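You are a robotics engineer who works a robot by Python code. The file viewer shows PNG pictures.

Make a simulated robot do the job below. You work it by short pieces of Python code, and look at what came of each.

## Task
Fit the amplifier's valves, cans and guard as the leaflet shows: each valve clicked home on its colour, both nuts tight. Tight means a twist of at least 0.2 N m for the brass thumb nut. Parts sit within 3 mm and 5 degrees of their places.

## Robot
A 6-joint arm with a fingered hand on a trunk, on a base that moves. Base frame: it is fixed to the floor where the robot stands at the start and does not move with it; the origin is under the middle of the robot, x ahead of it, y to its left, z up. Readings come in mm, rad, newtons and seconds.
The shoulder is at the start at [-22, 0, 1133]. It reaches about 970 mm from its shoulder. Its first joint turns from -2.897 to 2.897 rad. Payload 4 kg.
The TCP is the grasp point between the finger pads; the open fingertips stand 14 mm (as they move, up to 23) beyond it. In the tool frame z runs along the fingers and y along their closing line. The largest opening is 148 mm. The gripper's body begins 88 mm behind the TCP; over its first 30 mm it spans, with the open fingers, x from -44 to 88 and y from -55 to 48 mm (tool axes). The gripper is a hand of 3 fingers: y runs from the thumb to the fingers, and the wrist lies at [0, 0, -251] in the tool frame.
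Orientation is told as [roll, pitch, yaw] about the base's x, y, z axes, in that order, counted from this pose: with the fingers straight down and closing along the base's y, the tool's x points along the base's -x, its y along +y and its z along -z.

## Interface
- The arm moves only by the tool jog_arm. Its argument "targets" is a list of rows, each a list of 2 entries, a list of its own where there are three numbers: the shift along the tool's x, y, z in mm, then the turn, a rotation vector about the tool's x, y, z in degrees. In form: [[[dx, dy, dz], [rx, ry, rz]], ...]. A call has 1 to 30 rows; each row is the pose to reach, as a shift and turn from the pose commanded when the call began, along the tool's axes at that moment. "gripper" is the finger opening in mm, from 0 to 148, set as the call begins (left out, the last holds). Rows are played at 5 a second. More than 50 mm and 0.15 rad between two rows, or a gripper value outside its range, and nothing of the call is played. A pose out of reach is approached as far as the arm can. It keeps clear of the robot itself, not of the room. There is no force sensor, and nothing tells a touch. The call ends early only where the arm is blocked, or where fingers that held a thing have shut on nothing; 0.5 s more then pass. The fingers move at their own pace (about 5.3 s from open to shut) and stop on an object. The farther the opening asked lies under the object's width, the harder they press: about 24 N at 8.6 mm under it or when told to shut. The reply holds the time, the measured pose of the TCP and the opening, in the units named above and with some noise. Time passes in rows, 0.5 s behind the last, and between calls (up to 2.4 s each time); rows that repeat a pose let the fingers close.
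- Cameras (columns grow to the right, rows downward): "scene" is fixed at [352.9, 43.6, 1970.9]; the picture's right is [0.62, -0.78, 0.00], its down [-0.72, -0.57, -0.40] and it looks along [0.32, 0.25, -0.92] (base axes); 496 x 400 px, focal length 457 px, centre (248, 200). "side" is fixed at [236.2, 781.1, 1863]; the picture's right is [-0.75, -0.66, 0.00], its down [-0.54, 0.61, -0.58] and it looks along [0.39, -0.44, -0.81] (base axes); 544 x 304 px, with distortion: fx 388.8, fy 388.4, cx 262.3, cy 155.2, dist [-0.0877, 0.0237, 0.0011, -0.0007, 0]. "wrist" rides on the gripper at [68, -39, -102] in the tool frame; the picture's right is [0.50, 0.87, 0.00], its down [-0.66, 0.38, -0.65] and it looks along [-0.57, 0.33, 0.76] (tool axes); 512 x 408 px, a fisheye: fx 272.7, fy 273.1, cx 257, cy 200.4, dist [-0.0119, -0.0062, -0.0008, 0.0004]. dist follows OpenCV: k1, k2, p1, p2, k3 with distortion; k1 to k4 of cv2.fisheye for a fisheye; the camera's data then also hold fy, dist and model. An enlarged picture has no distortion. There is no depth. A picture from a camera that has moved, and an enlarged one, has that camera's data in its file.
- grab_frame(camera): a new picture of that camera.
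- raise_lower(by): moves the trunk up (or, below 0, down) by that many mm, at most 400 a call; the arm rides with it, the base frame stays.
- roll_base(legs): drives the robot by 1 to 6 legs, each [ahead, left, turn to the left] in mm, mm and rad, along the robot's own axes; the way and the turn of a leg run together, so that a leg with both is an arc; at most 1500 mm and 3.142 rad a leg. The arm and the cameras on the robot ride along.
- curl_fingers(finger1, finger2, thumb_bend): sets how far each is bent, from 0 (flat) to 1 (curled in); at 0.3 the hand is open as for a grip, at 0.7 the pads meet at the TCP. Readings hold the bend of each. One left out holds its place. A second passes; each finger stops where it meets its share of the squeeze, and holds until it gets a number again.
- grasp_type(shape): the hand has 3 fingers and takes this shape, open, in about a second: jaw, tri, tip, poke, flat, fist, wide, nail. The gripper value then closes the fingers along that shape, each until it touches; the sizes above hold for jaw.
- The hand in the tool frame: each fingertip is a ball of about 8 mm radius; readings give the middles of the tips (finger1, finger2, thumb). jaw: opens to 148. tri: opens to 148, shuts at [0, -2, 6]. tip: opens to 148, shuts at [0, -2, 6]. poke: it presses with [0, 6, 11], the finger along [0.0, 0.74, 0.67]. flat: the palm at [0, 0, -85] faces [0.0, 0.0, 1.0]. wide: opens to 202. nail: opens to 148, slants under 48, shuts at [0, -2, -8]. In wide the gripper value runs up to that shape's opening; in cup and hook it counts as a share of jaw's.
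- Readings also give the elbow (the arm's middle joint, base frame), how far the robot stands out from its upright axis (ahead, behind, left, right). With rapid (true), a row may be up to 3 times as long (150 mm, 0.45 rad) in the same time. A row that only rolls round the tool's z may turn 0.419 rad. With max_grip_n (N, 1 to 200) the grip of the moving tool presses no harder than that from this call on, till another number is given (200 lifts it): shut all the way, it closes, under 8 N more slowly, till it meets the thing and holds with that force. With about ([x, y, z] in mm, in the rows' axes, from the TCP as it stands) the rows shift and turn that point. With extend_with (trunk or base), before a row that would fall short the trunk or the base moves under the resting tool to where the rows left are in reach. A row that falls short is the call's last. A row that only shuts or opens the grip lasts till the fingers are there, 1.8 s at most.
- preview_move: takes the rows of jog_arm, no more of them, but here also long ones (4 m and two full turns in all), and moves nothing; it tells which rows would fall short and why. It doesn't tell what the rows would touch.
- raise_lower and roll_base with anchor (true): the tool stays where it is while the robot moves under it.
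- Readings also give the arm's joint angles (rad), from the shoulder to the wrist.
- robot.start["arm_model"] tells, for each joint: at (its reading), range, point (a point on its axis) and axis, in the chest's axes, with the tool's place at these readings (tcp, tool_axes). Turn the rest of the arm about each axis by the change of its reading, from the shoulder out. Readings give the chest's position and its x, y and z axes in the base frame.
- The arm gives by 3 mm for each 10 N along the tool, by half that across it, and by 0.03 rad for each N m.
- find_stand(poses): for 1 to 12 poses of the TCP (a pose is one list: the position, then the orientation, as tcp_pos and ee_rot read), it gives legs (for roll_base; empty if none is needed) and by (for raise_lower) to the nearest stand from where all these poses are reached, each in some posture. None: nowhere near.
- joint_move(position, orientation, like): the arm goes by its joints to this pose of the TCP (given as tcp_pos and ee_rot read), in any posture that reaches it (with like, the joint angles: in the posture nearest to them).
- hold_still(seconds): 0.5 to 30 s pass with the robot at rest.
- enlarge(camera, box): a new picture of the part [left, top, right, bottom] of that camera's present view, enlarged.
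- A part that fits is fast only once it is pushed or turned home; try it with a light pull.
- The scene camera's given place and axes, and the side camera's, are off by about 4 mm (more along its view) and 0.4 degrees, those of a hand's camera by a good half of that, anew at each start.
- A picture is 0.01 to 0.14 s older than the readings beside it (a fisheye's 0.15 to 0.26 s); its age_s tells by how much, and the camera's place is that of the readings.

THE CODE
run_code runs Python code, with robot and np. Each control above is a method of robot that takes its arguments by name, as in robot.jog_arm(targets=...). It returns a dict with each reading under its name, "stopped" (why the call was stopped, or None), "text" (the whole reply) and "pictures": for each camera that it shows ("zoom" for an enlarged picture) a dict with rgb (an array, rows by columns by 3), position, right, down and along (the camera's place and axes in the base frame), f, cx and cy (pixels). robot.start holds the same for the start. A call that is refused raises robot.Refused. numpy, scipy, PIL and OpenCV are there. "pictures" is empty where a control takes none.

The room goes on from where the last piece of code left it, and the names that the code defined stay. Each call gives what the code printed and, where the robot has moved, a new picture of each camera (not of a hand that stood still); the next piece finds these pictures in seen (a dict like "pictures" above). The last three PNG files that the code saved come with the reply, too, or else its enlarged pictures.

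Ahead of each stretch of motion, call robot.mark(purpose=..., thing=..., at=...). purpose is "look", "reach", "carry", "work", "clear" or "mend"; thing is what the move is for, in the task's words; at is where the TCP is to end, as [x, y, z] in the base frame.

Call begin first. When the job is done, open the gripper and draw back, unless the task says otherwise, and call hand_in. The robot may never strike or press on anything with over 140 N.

Request:
begin()

```text
The code runs in /workdir/runs/start0.
time: 0.0
tcp_pos: [319.6, -130.1, 1113.7]
ee_rot: [0.001, 0.001, -0.001]
width: 147.7
shape: jaw
bend: [0.3, 0.3, 0.3]
fingertips: [[71.0, 40.5, 5.7], [-71.2, 41.0, 5.7], [-0.3, -81.4, 6.0]]
joint angles: [0.396, -0.087, 0.0, 2.073, 0.056, 1.042, -1.991]
elbow: [29.7, -1.4, 1508.9]
trunk travel left (down, up): [-282.0, 35.0]
robot x, y, heading: [-1.4, -0.7, 0.002]
stands out: [403.0, 272.0, 336.0, 260.0]
chest position: [-51.9, 1.2, 1136.3]
chest axes: [[0.9923, 0.0, -0.1241], [0.0, 1.0, 0.0], [0.1241, 0.0, 0.9923]]
at 0 s; pictures: scene, wrist, side
```

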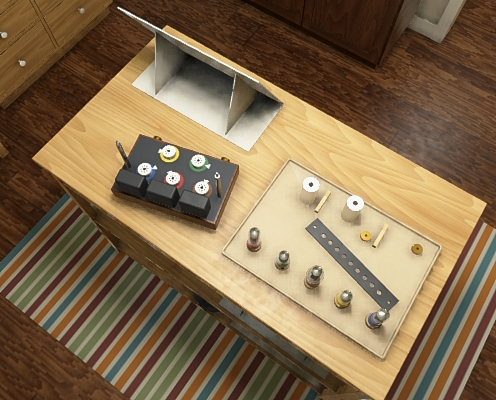

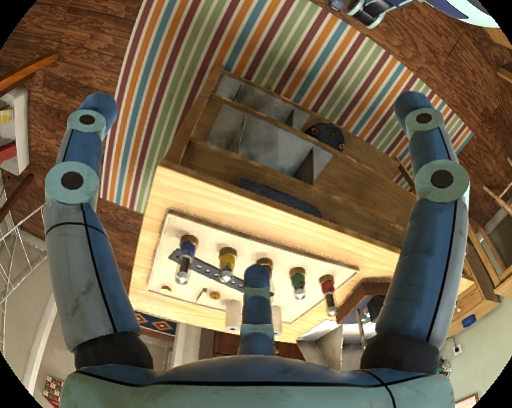

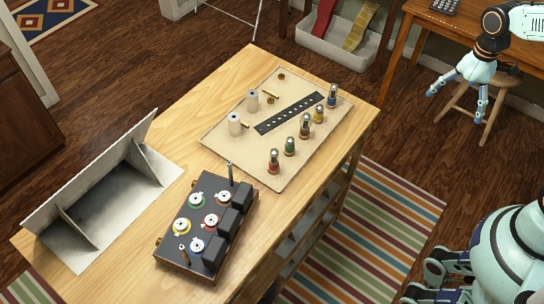

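```python
print(robot.start.keys())
for k,v in robot.start.items():
    if k!='pictures': print(k,v)
for c,p in robot.start['pictures'].items():
    print(c,{k:(v if k!='rgb' else v.shape) for k,v in p.items()})
a=robot.enlarge(camera='scene',box=[100,120,250,240])
b=robot.enlarge(camera='scene',box=[215,150,450,365])
c=robot.enlarge(camera='side',box=[0,90,200,290])
print(a['text'])
```

```text
dict_keys(['stopped', 'text', 'time', 'tcp_pos', 'ee_rot', 'width', 'shape', 'bend', 'fingertips', 'joint angles', 'elbow', 'trunk travel left (down, up)', 'robot x, y, heading', 'stands out', 'chest position', 'chest axes', 'pictures', 'arm_model'])
stopped None
text time: 0.0
tcp_pos: [319.6, -130.1, 1113.7]
ee_rot: [0.001, 0.001, -0.001]
width: 147.7
shape: jaw
bend: [0.3, 0.3, 0.3]
fingertips: [[71.0, 40.5, 5.7], [-71.2, 41.0, 5.7], [-0.3, -81.4, 6.0]]
joint angles: [0.396, -0.087, 0.0, 2.073, 0.056, 1.042, -1.991]
elbow: [29.7, -1.4, 1508.9]
trunk travel left (down, up): [-282.0, 35.0]
robot x, y, heading: [-1.4, -0.7, 0.002]
stands out: [403.0, 272.0, 336.0, 260.0]
chest position: [-51.9, 1.2, 1136.3]
chest axes: [[0.9923, 0.0, -0.1241], [0.0, 1.0, 0.0], [0.1241, 0.0, 0.9923]]
time 0.0
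tcp_pos [319.6, -130.1, 1113.7]
ee_rot [0.001, 0.001, -0.001]
width 147.7
shape jaw
bend [0.3, 0.3, 0.3]
fingertips [[71.0, 40.5, 5.7], [-71.2, 41.0, 5.7], [-0.3, -81.4, 6.0]]
joint angles [0.396, -0.087, 0.0, 2.073, 0.056, 1.042, -1.991]
elbow [29.7, -1.4, 1508.9]
trunk travel left (down, up) [-282.0, 35.0]
robot x, y, heading [-1.4, -0.7, 0.002]
stands out [403.0, 272.0, 336.0, 260.0]
chest position [-51.9, 1.2, 1136.3]
chest axes [[0.9923, 0.0, -0.1241], [0.0, 1.0, 0.0], [0.1241, 0.0, 0.9923]]
arm_model {'at': [0.39619, -0.08727, 0.0, 2.07293, 0.05533, 1.04161, -1.99212], 'range': [[-2.86234, 2.86234], [-1.46608, 2.05949], [0.0, 0.0], [0.03491, 2.56563], [-2.86234, 2.86234], [-2.00713, 2.00713], [-3.00197, 3.00197]], 'point': [[30.0, 0.0, -167.5], [30.0, 0.0, 0.0], [21.0, 3.8, 111.9], [34.9, -2.0, 376.3], [142.4, -47.0, 366.5], [340.8, -130.0, 271.8], [349.5, -130.0, 202.3]], 'axis': [[0.0, 0.0, -1.0], [0.386, 0.9225, 0.0], [0.0, 0.0, 0.0], [0.386, 0.9225, 0.0], [0.8442, -0.3532, -0.4031], [0.4059, 0.9125, 0.0506], [0.1242, -0.0002, -0.9923]], 'slides': [False, False, False, False, False, False, False], 'tcp': [371.9, -130.1, 23.0], 'tool_axes': [[-0.9923, 0.0, -0.1242], [0.0001, 1.0, -0.0002], [0.1242, -0.0002, -0.9923]]}
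scene {'position': array([ 352.9,   43.6, 1970.9]), 'right': array([ 0.6227, -0.7825,  0.    ]), 'down': array([-0.7161, -0.5699, -0.4031]), 'along': array([ 0.3154,  0.251 , -0.9152]), 'f': 457.2, 'cx': 248.0, 'cy': 200.0, 'age_s': 0.113, 'rgb': (400, 496, 3)}
wrist {'position': array([ 252.1, -170. , 1216.4]), 'right': array([-4.994e-01,  8.664e-01,  1.000e-04]), 'down': array([0.6552, 0.3775, 0.6543]), 'along': array([ 0.5669,  0.3268, -0.7562]), 'f': 272.7, 'cx': 257.0, 'cy': 200.4, 'fy': 273.1, 'dist': array([-0.0119, -0.0062, -0.0008,  0.0004]), 'model': 'fisheye', 'age_s': 0.192, 'rgb': (408, 512, 3)}
side {'position': array([ 236.2,  781.1, 1863. ]), 'right': array([-0.749 , -0.6626,  0.    ]), 'down': array([-0.5374,  0.6075, -0.5849]), 'along': array([ 0.3875, -0.4381, -0.8111]), 'f': 388.8, 'cx': 262.3, 'cy': 155.2, 'fy': 388.4, 'dist': array([-0.0877,  0.0237,  0.0011, -0.0007,  0.    ]), 'model': 'radial', 'age_s': 0.12, 'rgb': (304, 544, 3)}
3.31 times; it has an f, cx and cy of its own
at 0 s; pictures: 002_zoom.png, 003_zoom.png, 004_zoom.png
```

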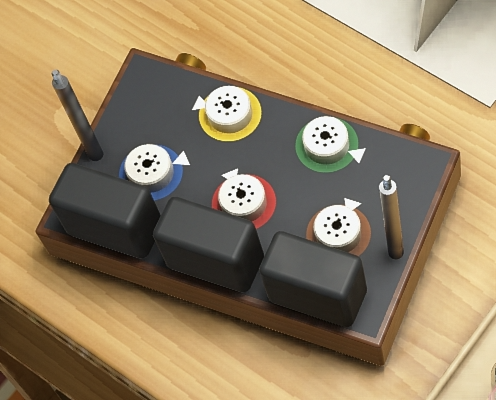

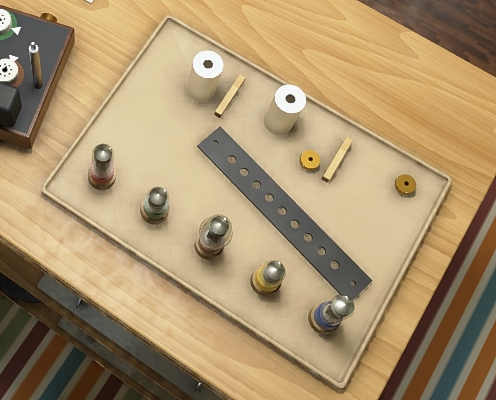

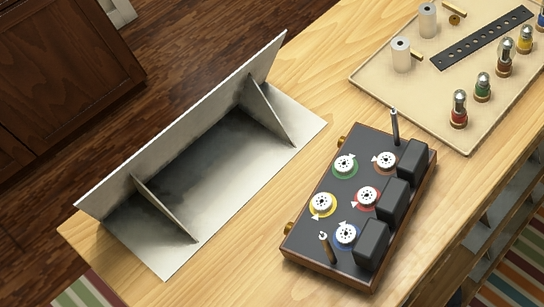

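```python
a=robot.enlarge(camera='scene',box=[105,0,295,160])
b=robot.enlarge(camera='wrist',box=[280,260,420,380])
c=robot.enlarge(camera='wrist',box=[130,180,370,360])
```

```text
at 0 s; pictures: 005_zoom.png, 006_zoom.png, 007_zoom.png
```

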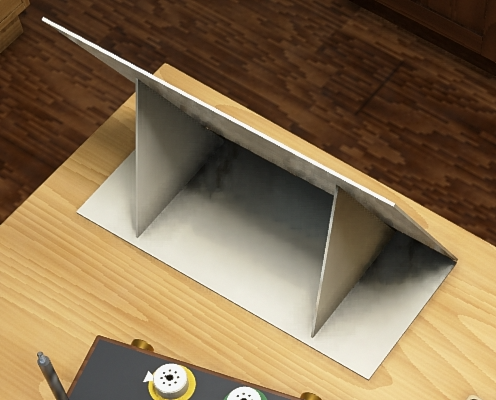

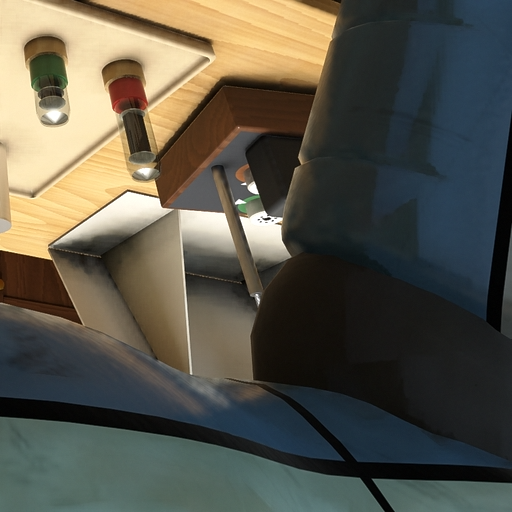

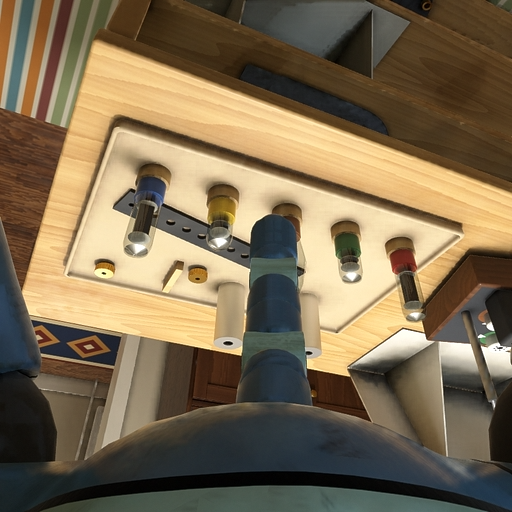

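```python
import cv2
from PIL import Image, ImageDraw
from scipy.spatial.transform import Rotation as Rot
from scipy.optimize import least_squares
np.set_printoptions(precision=3,suppress=True,linewidth=150)
def ray(p,u,v):
    fx=p['f'];fy=p.get('fy',fx)
    if 'dist' in p and p.get('model')=='fisheye':
        K=np.array([[fx,0,p['cx']],[0,fy,p['cy']],[0,0,1.]])
        x,y=cv2.fisheye.undistortPoints(np.array([[[u,v]]],float),K,np.array(p['dist'],float))[0,0]
    elif 'dist' in p:
        K=np.array([[fx,0,p['cx']],[0,fy,p['cy']],[0,0,1.]])
        x,y=cv2.undistortPoints(np.array([[[u,v]]],float),K,np.array(p['dist'],float))[0,0]
    else:
        x=(u-p['cx'])/fx;y=(v-p['cy'])/fy
    d=x*np.array(p['right'])+y*np.array(p['down'])+np.array(p['along'])
    return np.array(p['position'],float),d/np.linalg.norm(d)
def proj(p,X):
    X=np.atleast_2d(np.array(X,float))-p['position']
    c=np.stack([X@p['right'],X@p['down'],X@p['along']],1)
    fx=p['f'];fy=p.get('fy',fx)
    if 'dist' in p and p.get('model')=='fisheye':
        r=np.hypot(c[:,0],c[:,1]);th=np.arctan2(r,c[:,2]);k=p['dist']
        td=th*(1+k[0]*th**2+k[1]*th**4+k[2]*th**6+k[3]*th**8)
        x=c[:,0]/r*td;y=c[:,1]/r*td
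    else:
        x=c[:,0]/c[:,2];y=c[:,1]/c[:,2]
        if 'dist' in p:
            k1,k2,p1,p2,k3=p['dist'];r2=x*x+y*y;s=1+k1*r2+k2*r2**2+k3*r2**3
            x,y=x*s+2*p1*x*y+p2*(r2+2*x*x),y*s+p1*(r2+2*y*y)+2*p2*x*y
    return np.stack([x*fx+p['cx'],y*fy+p['cy']],1)
def onz(p,u,v,z):
    o,d=ray(p,u,v);return o+d*(z-o[2])/d[2]
def tri(*obs):
    A=np.zeros((3,3));b=np.zeros(3);rs=[ray(*o) for o in obs]
    for o,d in rs:
        M=np.eye(3)-np.outer(d,d);A+=M;b+=M@o
    X=np.linalg.solve(A,b)
    return X,[round(float(np.linalg.norm(np.cross(X-o,d))),1) for o,d in rs]
def zoom(cam,box):
    return robot.enlarge(camera=cam,box=[int(round(b)) for b in box])['pictures']['zoom']
def save(p,name,s=2):
    im=Image.fromarray(p['rgb'] if isinstance(p,dict) else p)
    im.resize((im.width*s,im.height*s),Image.BICUBIC).save(name)
S0=robot.start['pictures']['scene'];D0=robot.start['pictures']['side'];W0=robot.start['pictures']['wrist']
print({k:(v if k!='rgb' else v.shape) for k,v in a['pictures']['zoom'].items()})
print({k:(v if k!='rgb' else v.shape) for k,v in b['pictures']['zoom'].items()})
print('table corner far right',tri((S0,486,204),(D0,251,43)))
print('table corner far left',tri((S0,167,25),(D0,10,240)))
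print('tray near-left',tri((S0,222,252),(D0,279,192),(W0,358,269)))
print('leaflet top L',tri((S0,118,7),(D0,21,224)))
print('leaflet top R',tri((S0,259,82),(D0,158,108)))
print('leaflet base near L',tri((S0,132,85),(D0,79,273)))
print('leaflet base near R',tri((S0,249,151),(D0,184,171)))
za=zoom('side',[145,150,275,290]);zb=zoom('side',[220,60,300,140]);zc=zoom('side',[255,75,345,180])
```

```text
{'position': array([ 352.9,   43.6, 1970.9]), 'right': array([ 0.623, -0.782,  0.   ]), 'down': array([-0.716, -0.57 , -0.403]), 'along': array([ 0.315,  0.251, -0.915]), 'f': 1142.9, 'cx': 368.0, 'cy': 500.0, 'age_s': 0.113, 'rgb': (400, 496, 3)}
{'position': array([ 252.1, -170. , 1216.4]), 'right': array([-0.499,  0.866,  0.   ]), 'down': array([0.655, 0.378, 0.654]), 'along': array([ 0.567,  0.327, -0.756]), 'f': 670.5, 'cx': -57.9, 'cy': -132.2, 'age_s': 0.192, 'rgb': (512, 512, 3)}
table corner far right (array([1120.639, -151.372,  859.585]), [1.4, 1.4])
table corner far left (array([1057.337,  935.973,  855.065]), [1.5, 1.5])
tray near-left (array([586.145, 308.43 , 860.039]), [4.2, 2.2, 2.4])
leaflet top L (array([ 857.45 ,  859.982, 1120.233]), [1.3, 1.3])
leaflet top R (array([ 897.482,  444.07 , 1115.597]), [1.2, 1.2])
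leaflet base near L (array([815.876, 851.108, 866.183]), [4.6, 4.6])
leaflet base near R (array([859.915, 442.583, 851.958]), [1.9, 1.9])
at 0 s; pictures: 008_zoom.png, 009_zoom.png, 010_zoom.png
```

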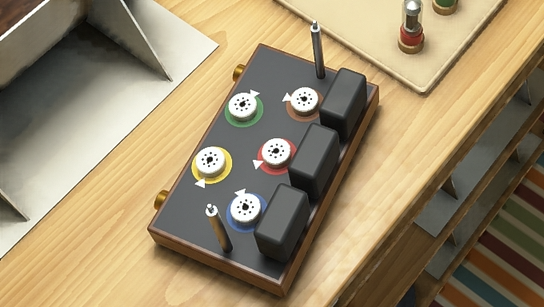

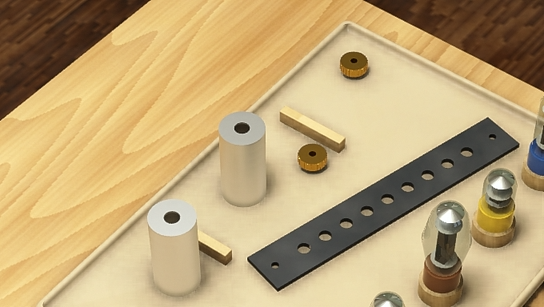

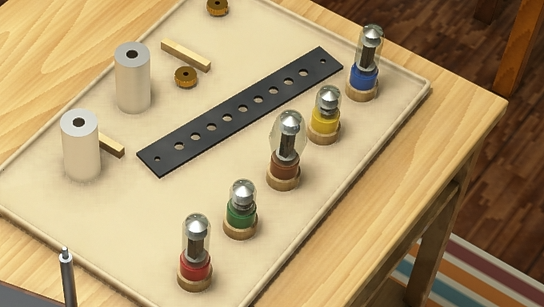

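```python
def zat(cam,X,w,p=None):
    p=p or {'scene':S0,'side':D0}[cam]
    u,v=proj(p,X)[0];H,W=p['rgb'].shape[:2];h=w*H/W if cam!='wrist' else w
    return zoom(cam,[u-w/2,v-h/2,u+w/2,v+h/2])
vt={'red':((254,232),(274,151)),'green':((284,254),(290,139)),'brown':((318,270),(306,116)),'yellow':((346,295),(319,108)),'blue':((383,313),(334,86))}
VT={}
for k,(s,d) in vt.items():
    VT[k],e=tri((S0,*s),(D0,*d));print(k,VT[k],e)
ZS={};ZD={};ZW={}
for k in VT:
    X=VT[k].copy();X[2]=905
    ZS[k]=zat('scene',X,70);ZD[k]=zat('side',X,84);ZW[k]=zat('wrist',X,60,W0)
def mont(ims,name,n=5):
    ims=[i['rgb'] if isinstance(i,dict) else i for i in ims]
    h=max(i.shape[0] for i in ims);w=max(i.shape[1] for i in ims);r=(len(ims)+n-1)//n
    M=np.zeros((r*h,min(n,len(ims))*w,3),np.uint8)
    for j,i in enumerate(ims): M[(j//n)*h:(j//n)*h+i.shape[0],(j%n)*w:(j%n)*w+i.shape[1]]=i
    Image.fromarray(M).save(name)
mont(list(ZS.values()),'m1.png',3);mont(list(ZD.values()),'m2.png',3);mont(list(ZW.values()),'m3.png',3)
```

```text
red [649.033 259.645 959.879] [3.0, 3.0]
green [656.933 175.87  930.734] [1.7, 1.7]
brown [666.083  89.344 957.176] [0.7, 0.7]
yellow [670.017   7.173 923.174] [2.3, 2.3]
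blue [675.967 -76.712 958.872] [1.6, 1.6]
at 0 s; pictures: m1.png, m2.png, m3.png
```

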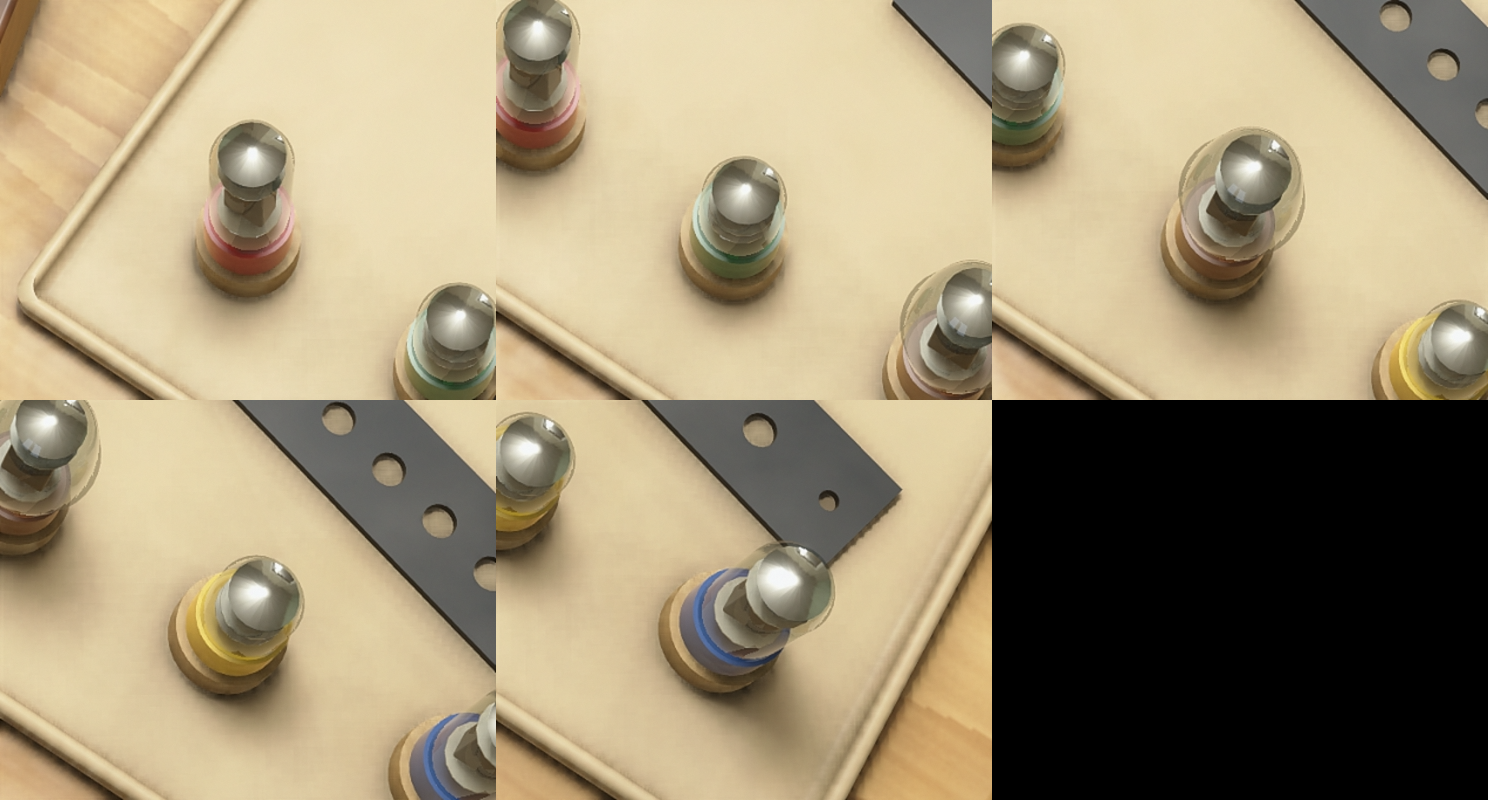

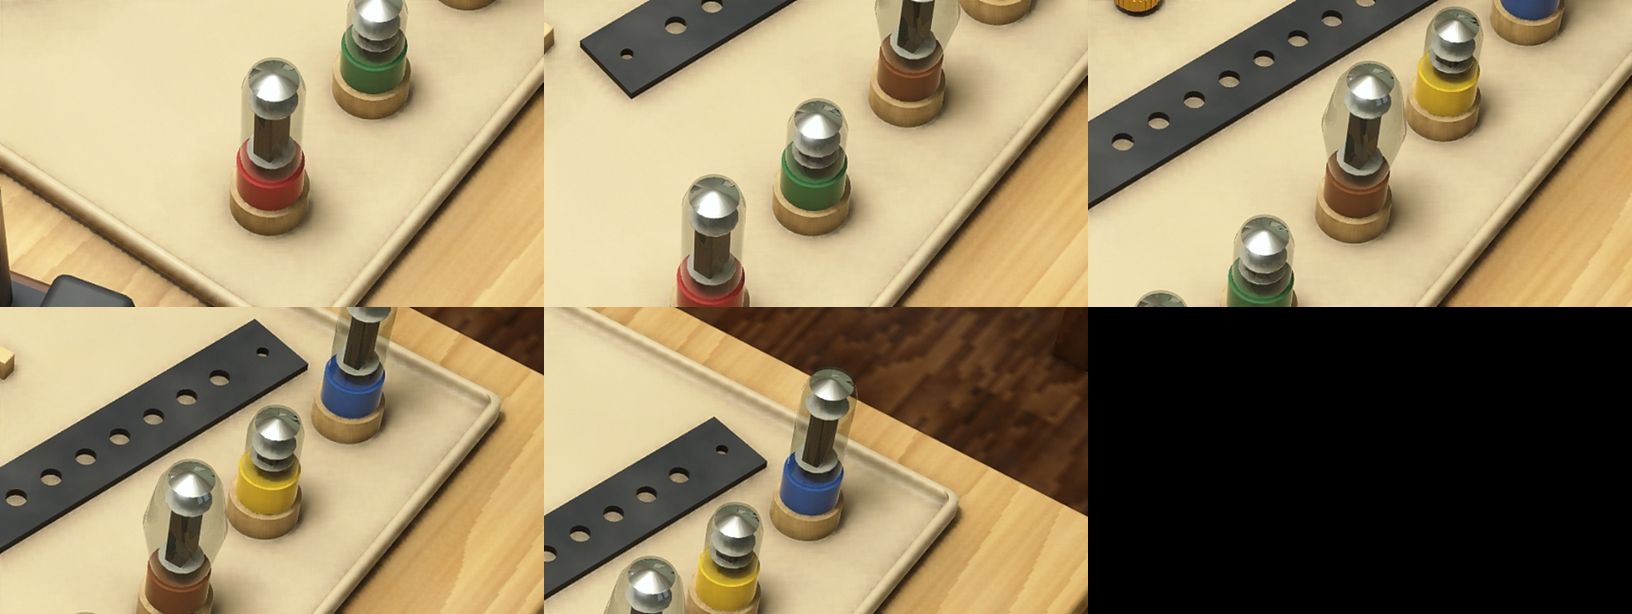

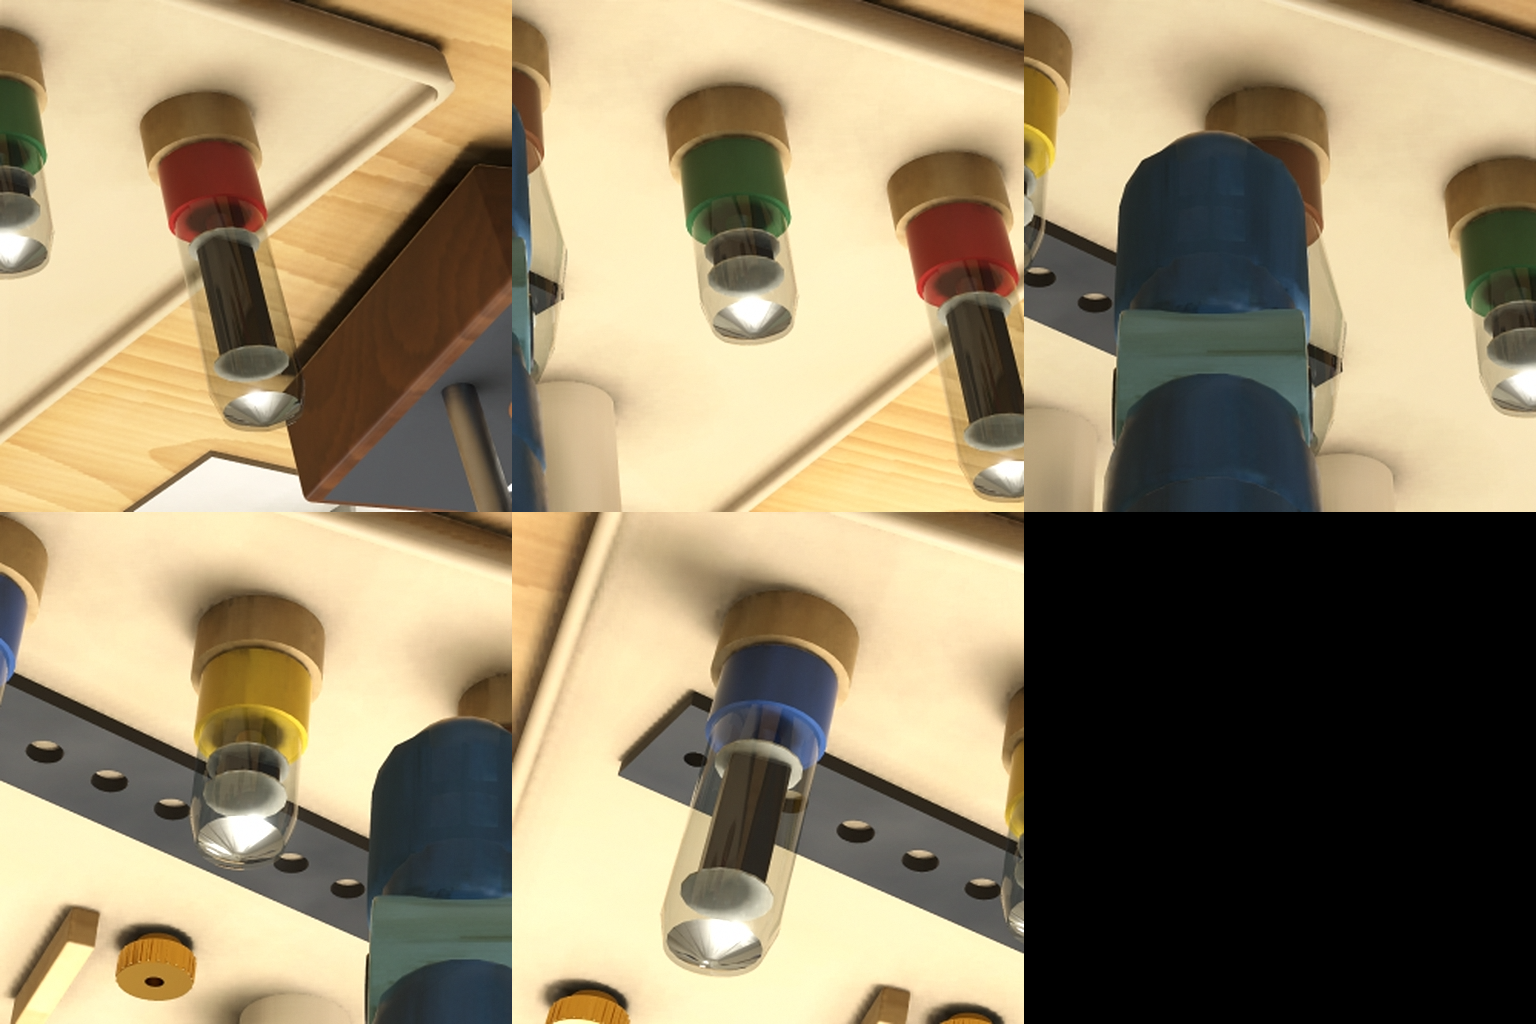

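```python
sk={'yellow':((168.5,151),(181,226)),'green':((198,160.5),(196.5,199)),'blue':((144.5,169),(197.5,246)),'red':((172.5,178),(212,220)),'brown':((201.5,187.5),(225,197))}
SK={}
for k,(s,d) in sk.items():
    SK[k],e=tri((S0,*s),(D0,*d));print(k,SK[k],e)
SK['postL'],e=tri((S0,117,142),(D0,181,246));print(SK['postL'],e)
SK['postR'],e=tri((S0,217,174),(D0,229,161));print(SK['postR'],e)
KS={};KD={}
for k in SK:
    KS[k]=zat('scene',SK[k],42);KD[k]=zat('side',SK[k],50)
mont(list(KS.values()),'m1.png',4);mont(list(KD.values()),'m2.png',3)
```

```text
yellow [697.559 587.261 913.334] [0.4, 0.4]
green [723.155 504.702 919.615] [1.0, 1.0]
blue [619.122 597.554 918.604] [1.9, 1.9]
red [643.62  521.575 921.586] [1.3, 1.3]
brown [669.821 446.951 917.81 ] [0.5, 0.5]
[ 604.022  643.585 1025.231] [1.8, 1.8]
[ 687.403  400.759 1025.459] [1.8, 1.8]
at 0 s; pictures: m1.png, m2.png
```

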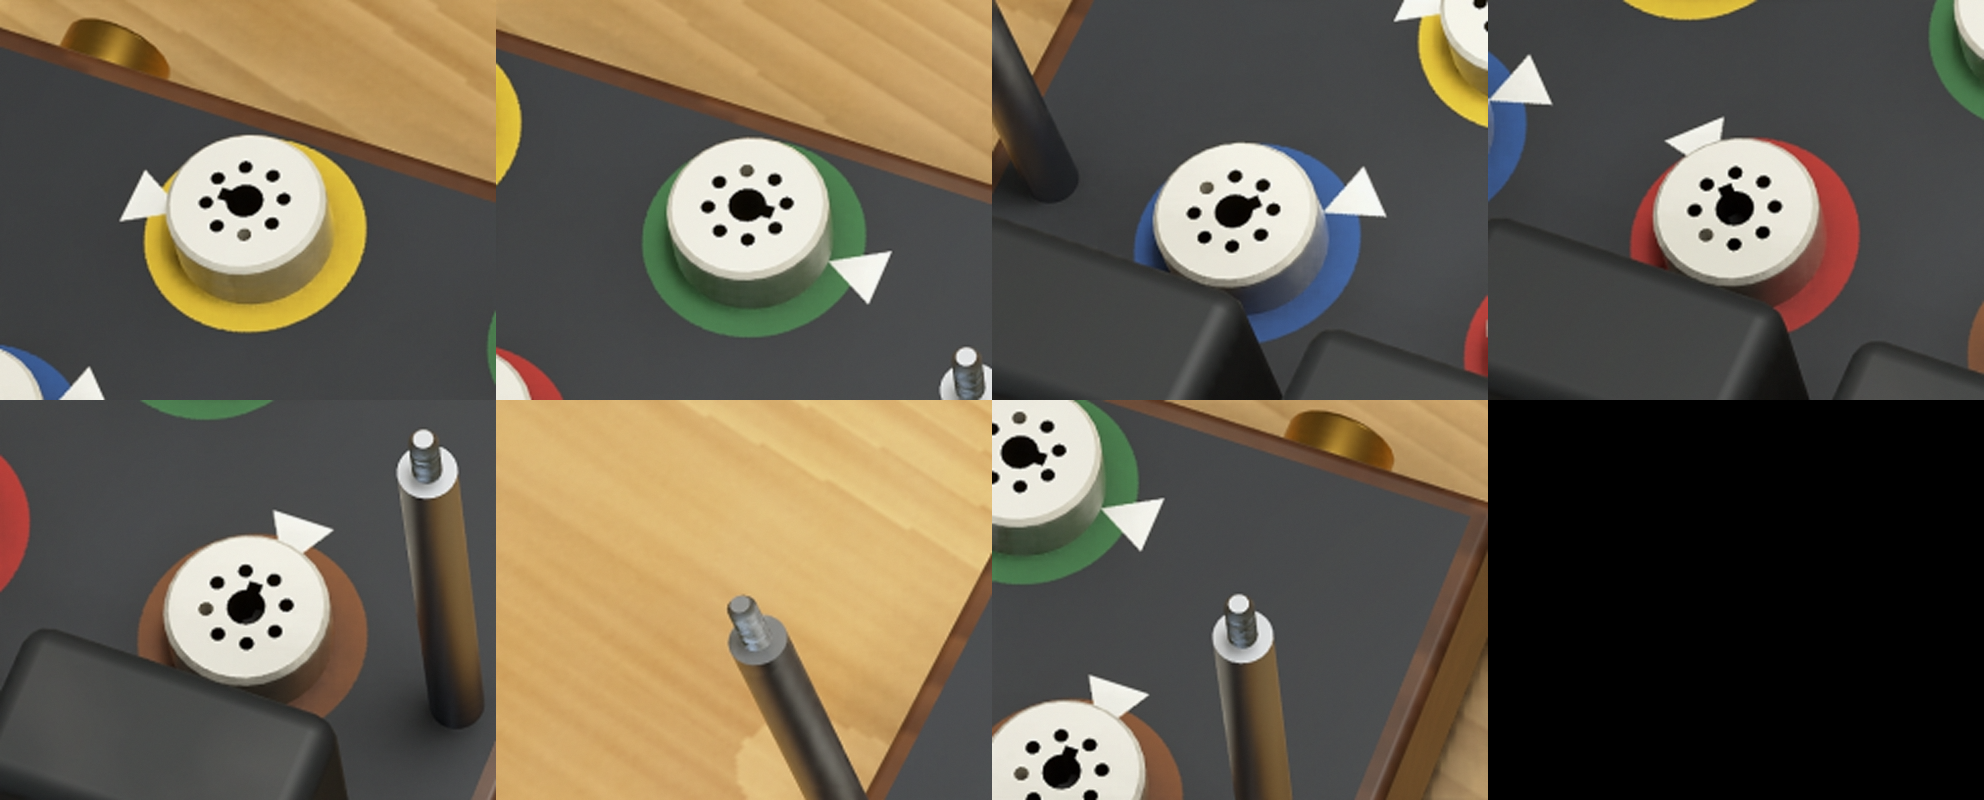

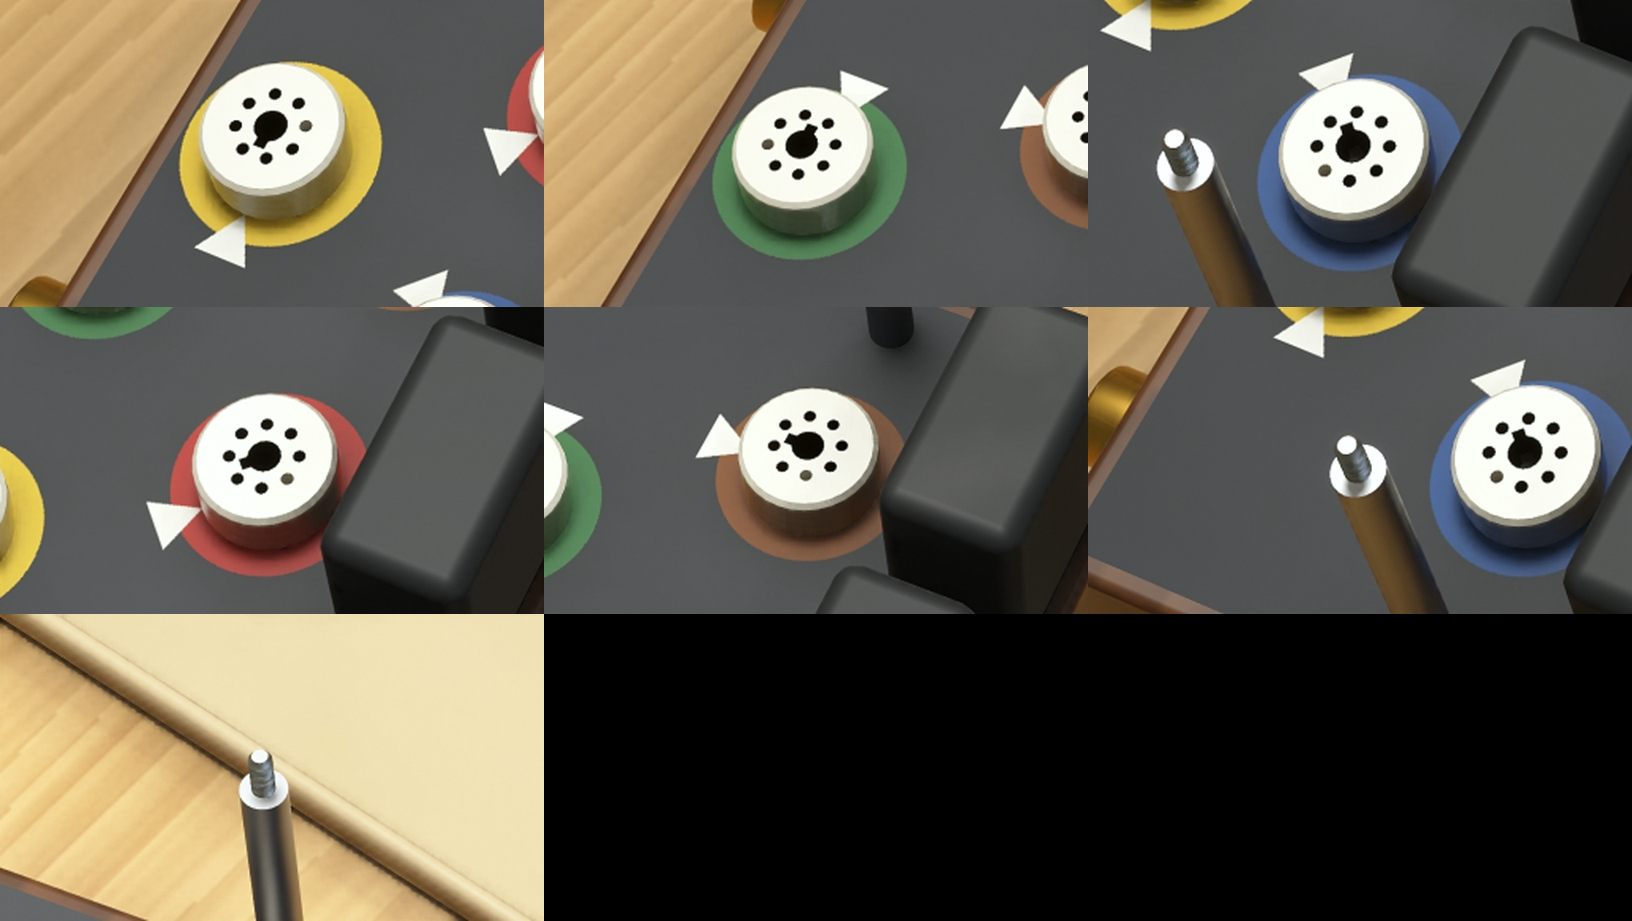

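```python
it={'can1':((311,184),(234,117)),'can2':((355,203),(252,94)),'nut1':((366,235.5),(271,100)),'nut2':((417,248),(281,75.5)),'gA':((315,227),(263,128)),'gB':((389,302),(318,95.5))}
IT={};IS={};ID={}
for k,(s,d) in it.items():
    IT[k],e=tri((S0,*s),(D0,*d));print(k,IT[k],e)
    IS[k]=zat('scene',IT[k],56);ID[k]=zat('side',IT[k]-[0,0,25*k.startswith('can')],60)
mont(list(IS.values()),'m1.png',3);mont(list(ID.values()),'m2.png',3)
IW={k:zat('wrist',IT[k],50,W0) for k in IT}
mont(list(IW.values()),'m3.png',3)
print('table near-left',onz(S0,32,160,857),'near right',onz(D0,379,109,857))
print('leaflet foot R',onz(S0,283,103,860))
```

```text
can1 [841.451 230.441 940.171] [0.9, 0.9]
can2 [868.401 116.154 937.521] [1.5, 1.5]
nut1 [841.07   49.463 875.853] [1.6, 1.6]
nut2 [892.579 -67.952 877.833] [2.5, 2.5]
gA [778.568 163.507 875.935] [0.7, 0.7]
gB [735.801 -85.15  867.561] [1.2, 1.2]
table near-left [459.06  892.437 857.   ] near right [ 541.801 -185.874  857.   ]
leaflet foot R [1042.458  461.364  860.   ]
at 0 s; pictures: m1.png, m2.png, m3.png
```

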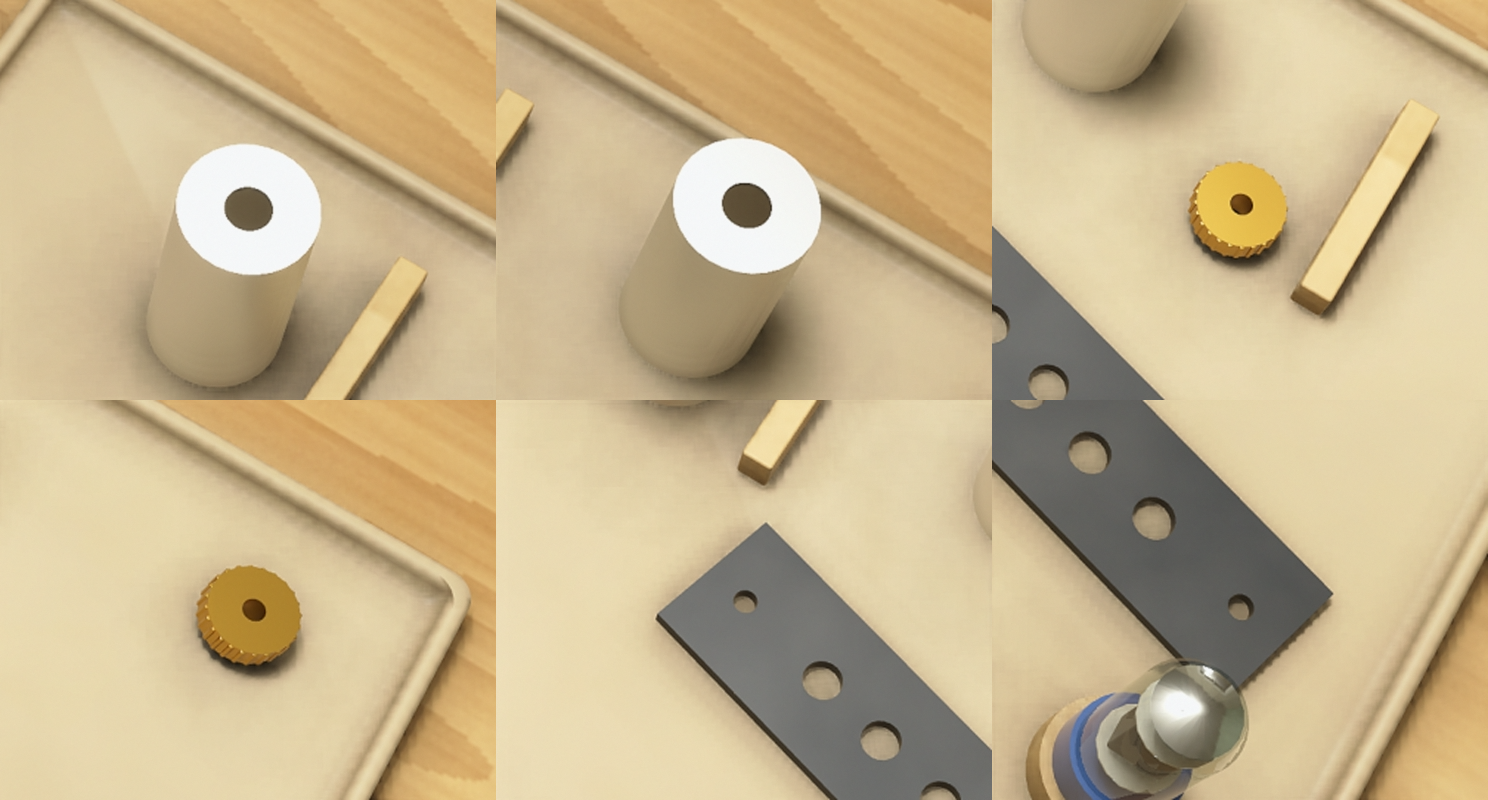

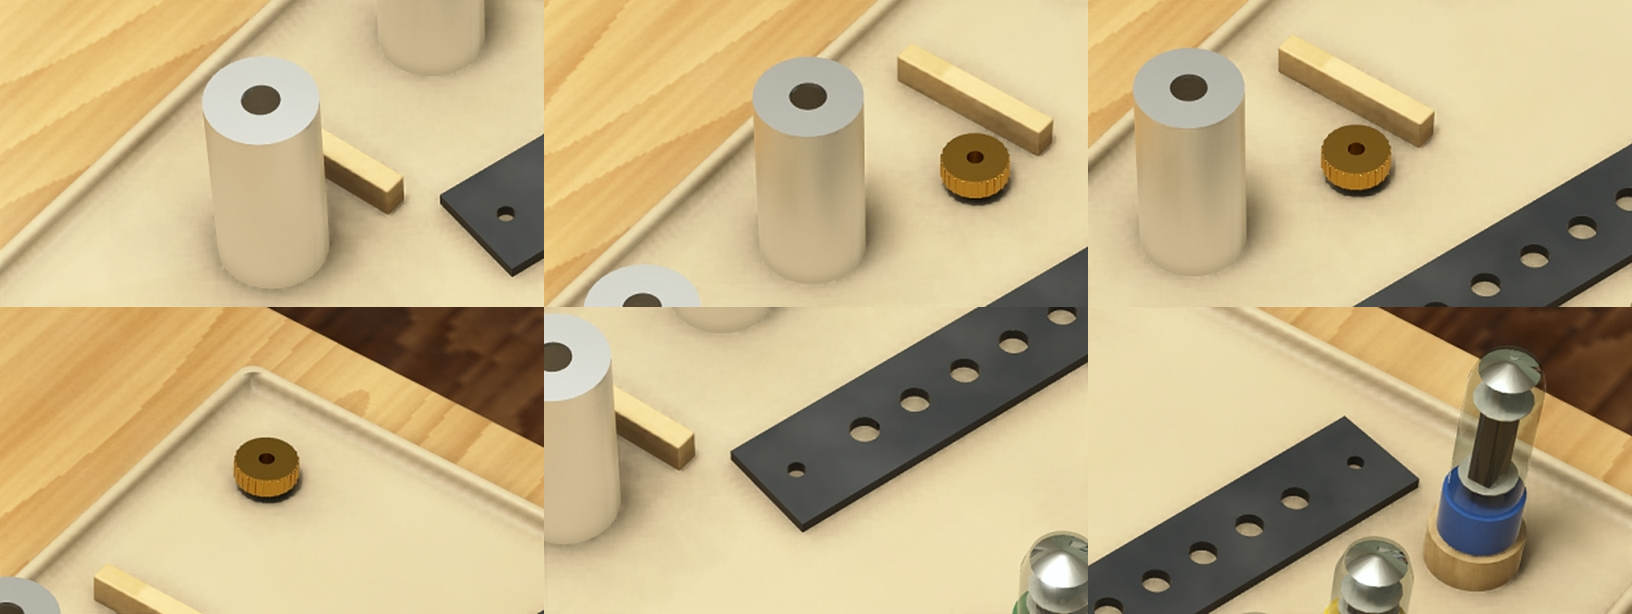

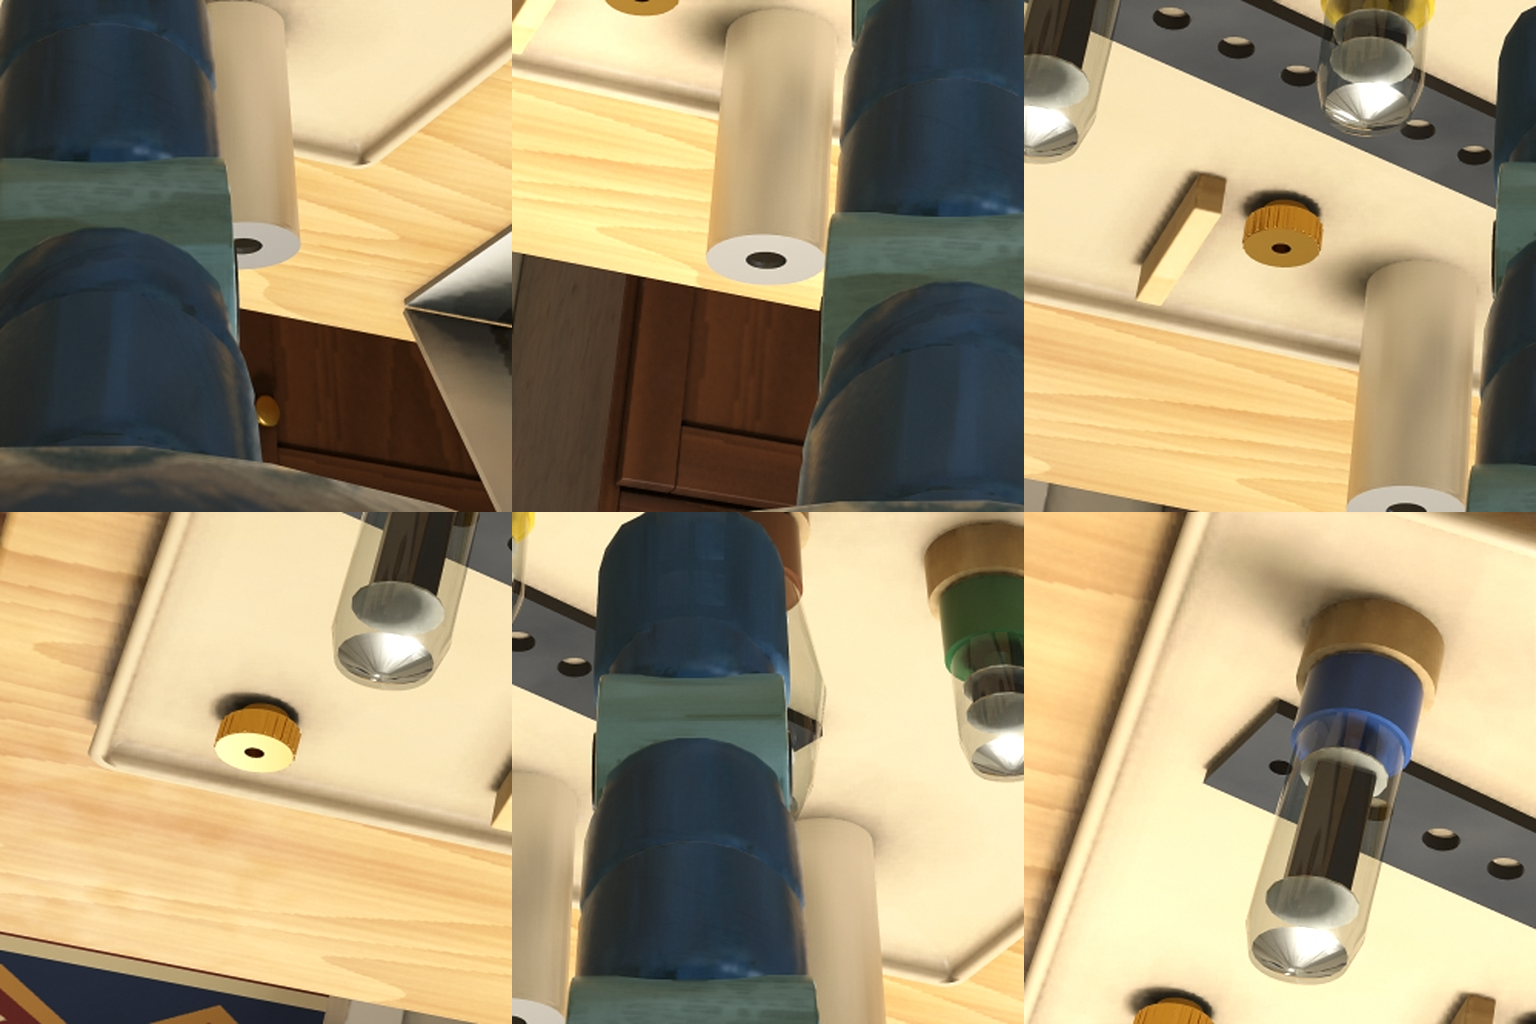

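```python
R0=np.diag([-1.,1,-1])
def Rof(rpy): return Rot.from_euler('xyz',rpy).as_matrix()@R0
def rpyof(R): return Rot.from_matrix(R@R0.T).as_euler('xyz')
def Ryaw(deg): return Rof([0,0,np.radians(deg)])
def P(x,y,z,yaw,roll=0,pitch=0): return [float(x),float(y),float(z),float(np.radians(roll)),float(np.radians(pitch)),float(np.radians((yaw+180)%360-180))]
def fs(ps):
    r=robot.find_stand(poses=ps);print(r['text'])
fs([P(604,643,1060,-90),P(697,587,950,-90),P(676,-77,920,-90)])
fs([P(604,643,1060,-90),P(697,587,950,-90),P(676,-77,920,-90),P(892,-68,872,-90),P(868,116,1000,-90)])
fs([P(950,550,1200,-205)])
fs([P(892,-68,872,-90)])
z1=zoom('side',[380,150,544,304]);z2=zoom('wrist',[280,0,512,100]);z3=zoom('side',[400,0,544,140])
```

```text
legs: None
by: None
legs: None
by: None
legs: None
by: None
legs: [[750.0, -600.0, 0.0], [0.0, 0.0, 1.571]]
by: 0.0
at 0 s; pictures: scene, wrist, side, 062_zoom.png, 063_zoom.png, 064_zoom.png
```

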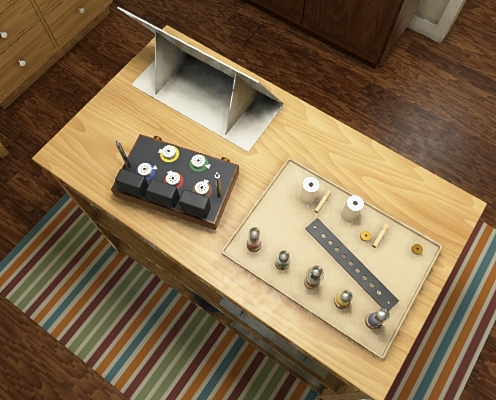

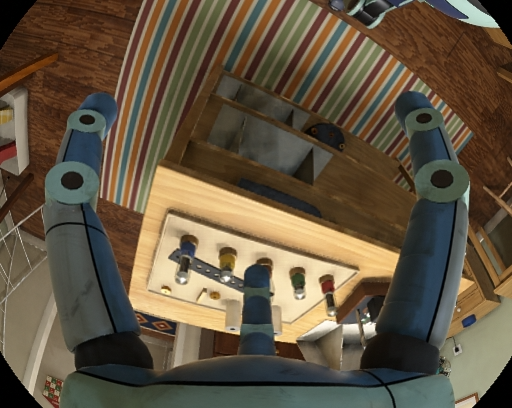

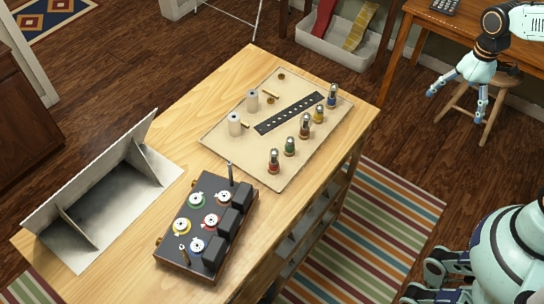

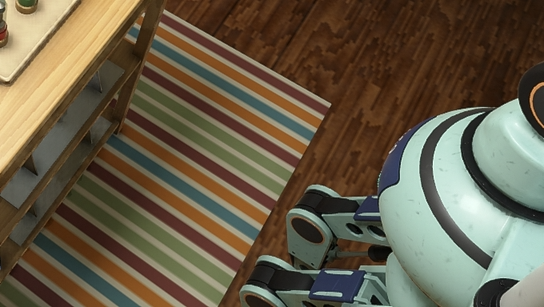

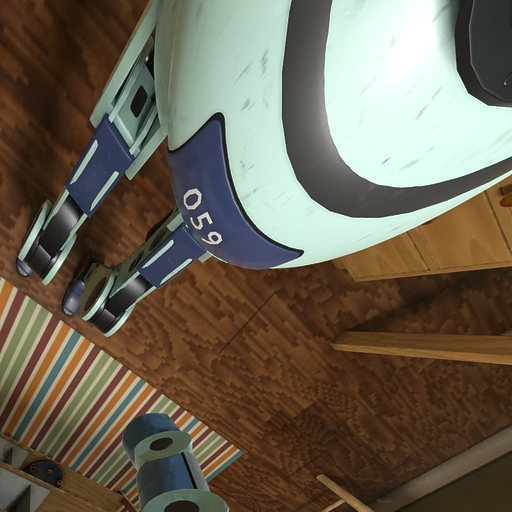

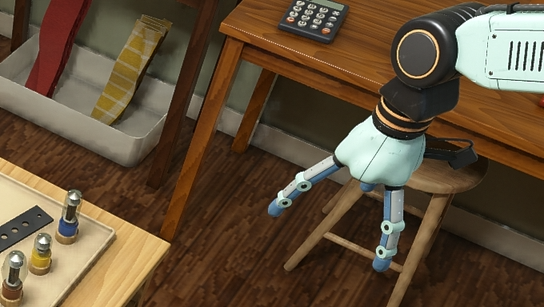

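```python
print(tri((z1,312,208),(z2,45,240)),tri((z1,268,280),(z2,115,300)))
print('table leg foot',onz(D0,416,191,0),onz(W0,222,66,0))
AM=robot.start['arm_model']
def fk_chest(q):
    R=np.eye(3);t=np.zeros(3)
    for i in range(7):
        ax=np.array(AM['axis'][i]);
        if not ax.any(): continue
        ax=ax/np.linalg.norm(ax)
        Ri=Rot.from_rotvec(ax*(q[i]-AM['at'][i])).as_matrix();p=np.array(AM['point'][i])
        t=t+R@(p-Ri@p);R=R@Ri
    return R@np.array(AM['tcp'])+t,R@np.array(AM['tool_axes']).T
def chest(r): return np.array(r['chest position']),np.array(r['chest axes']).T
def fk(q,ch):
    p,R=fk_chest(q);return ch[0]+ch[1]@p,ch[1]@R
print(fk(robot.start['joint angles'],chest(robot.start)))
for ps in ([P(676,-77,920,-90)],[P(649,260,950,-90)],[P(649,260,950,-90),P(643,521,1000,-90)],[P(676,-77,950,-90),P(619,597,1000,-90)],[P(841,230,920,-90)],[P(841,49,872,-90)],[P(723,504,1000,-90)],[P(604,643,1060,-90),P(687,400,1060,-90)],[P(1000,550,1230,0,0,-45)]):
    print(np.array(ps)[:,:3].tolist());fs(ps)
```

```text
(array([  74.664, -105.52 ,  383.316]), [8.5, 8.5]) (array([ 71.795,  97.402, 405.832]), [11.0, 11.0])
table leg foot [ 315.345 -611.863    0.   ] [ 561.493 -170.135    0.   ]
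(array([ 319.953, -128.656, 1112.846]), array([[-1.   ,  0.001, -0.   ],
       [ 0.001,  1.   ,  0.001],
       [ 0.   ,  0.001, -1.   ]]))
[[676.0, -77.0, 920.0]]
legs: [[75.0, -75.0, 0.0]]
by: 0.0
[[649.0, 260.0, 950.0]]
legs: [[75.0, 225.0, 0.0]]
by: 0.0
[[649.0, 260.0, 950.0], [643.0, 521.0, 1000.0]]
legs: [[75.0, 300.0, 0.0]]
by: 0.0
[[676.0, -77.0, 950.0], [619.0, 597.0, 1000.0]]
legs: None
by: None
[[841.0, 230.0, 920.0]]
legs: None
by: None
[[841.0, 49.0, 872.0]]
legs: [[750.0, -600.0, 0.0], [0.0, 0.0, 1.571]]
by: 0.0
[[723.0, 504.0, 1000.0]]
legs: [[75.0, 450.0, 0.0]]
by: 0.0
[[604.0, 643.0, 1060.0], [687.0, 400.0, 1060.0]]
legs: [[75.0, 450.0, 0.0]]
by: 0.0
[[1000.0, 550.0, 1230.0]]
legs: None
by: None
at 0 s; pictures: scene, wrist, side
```

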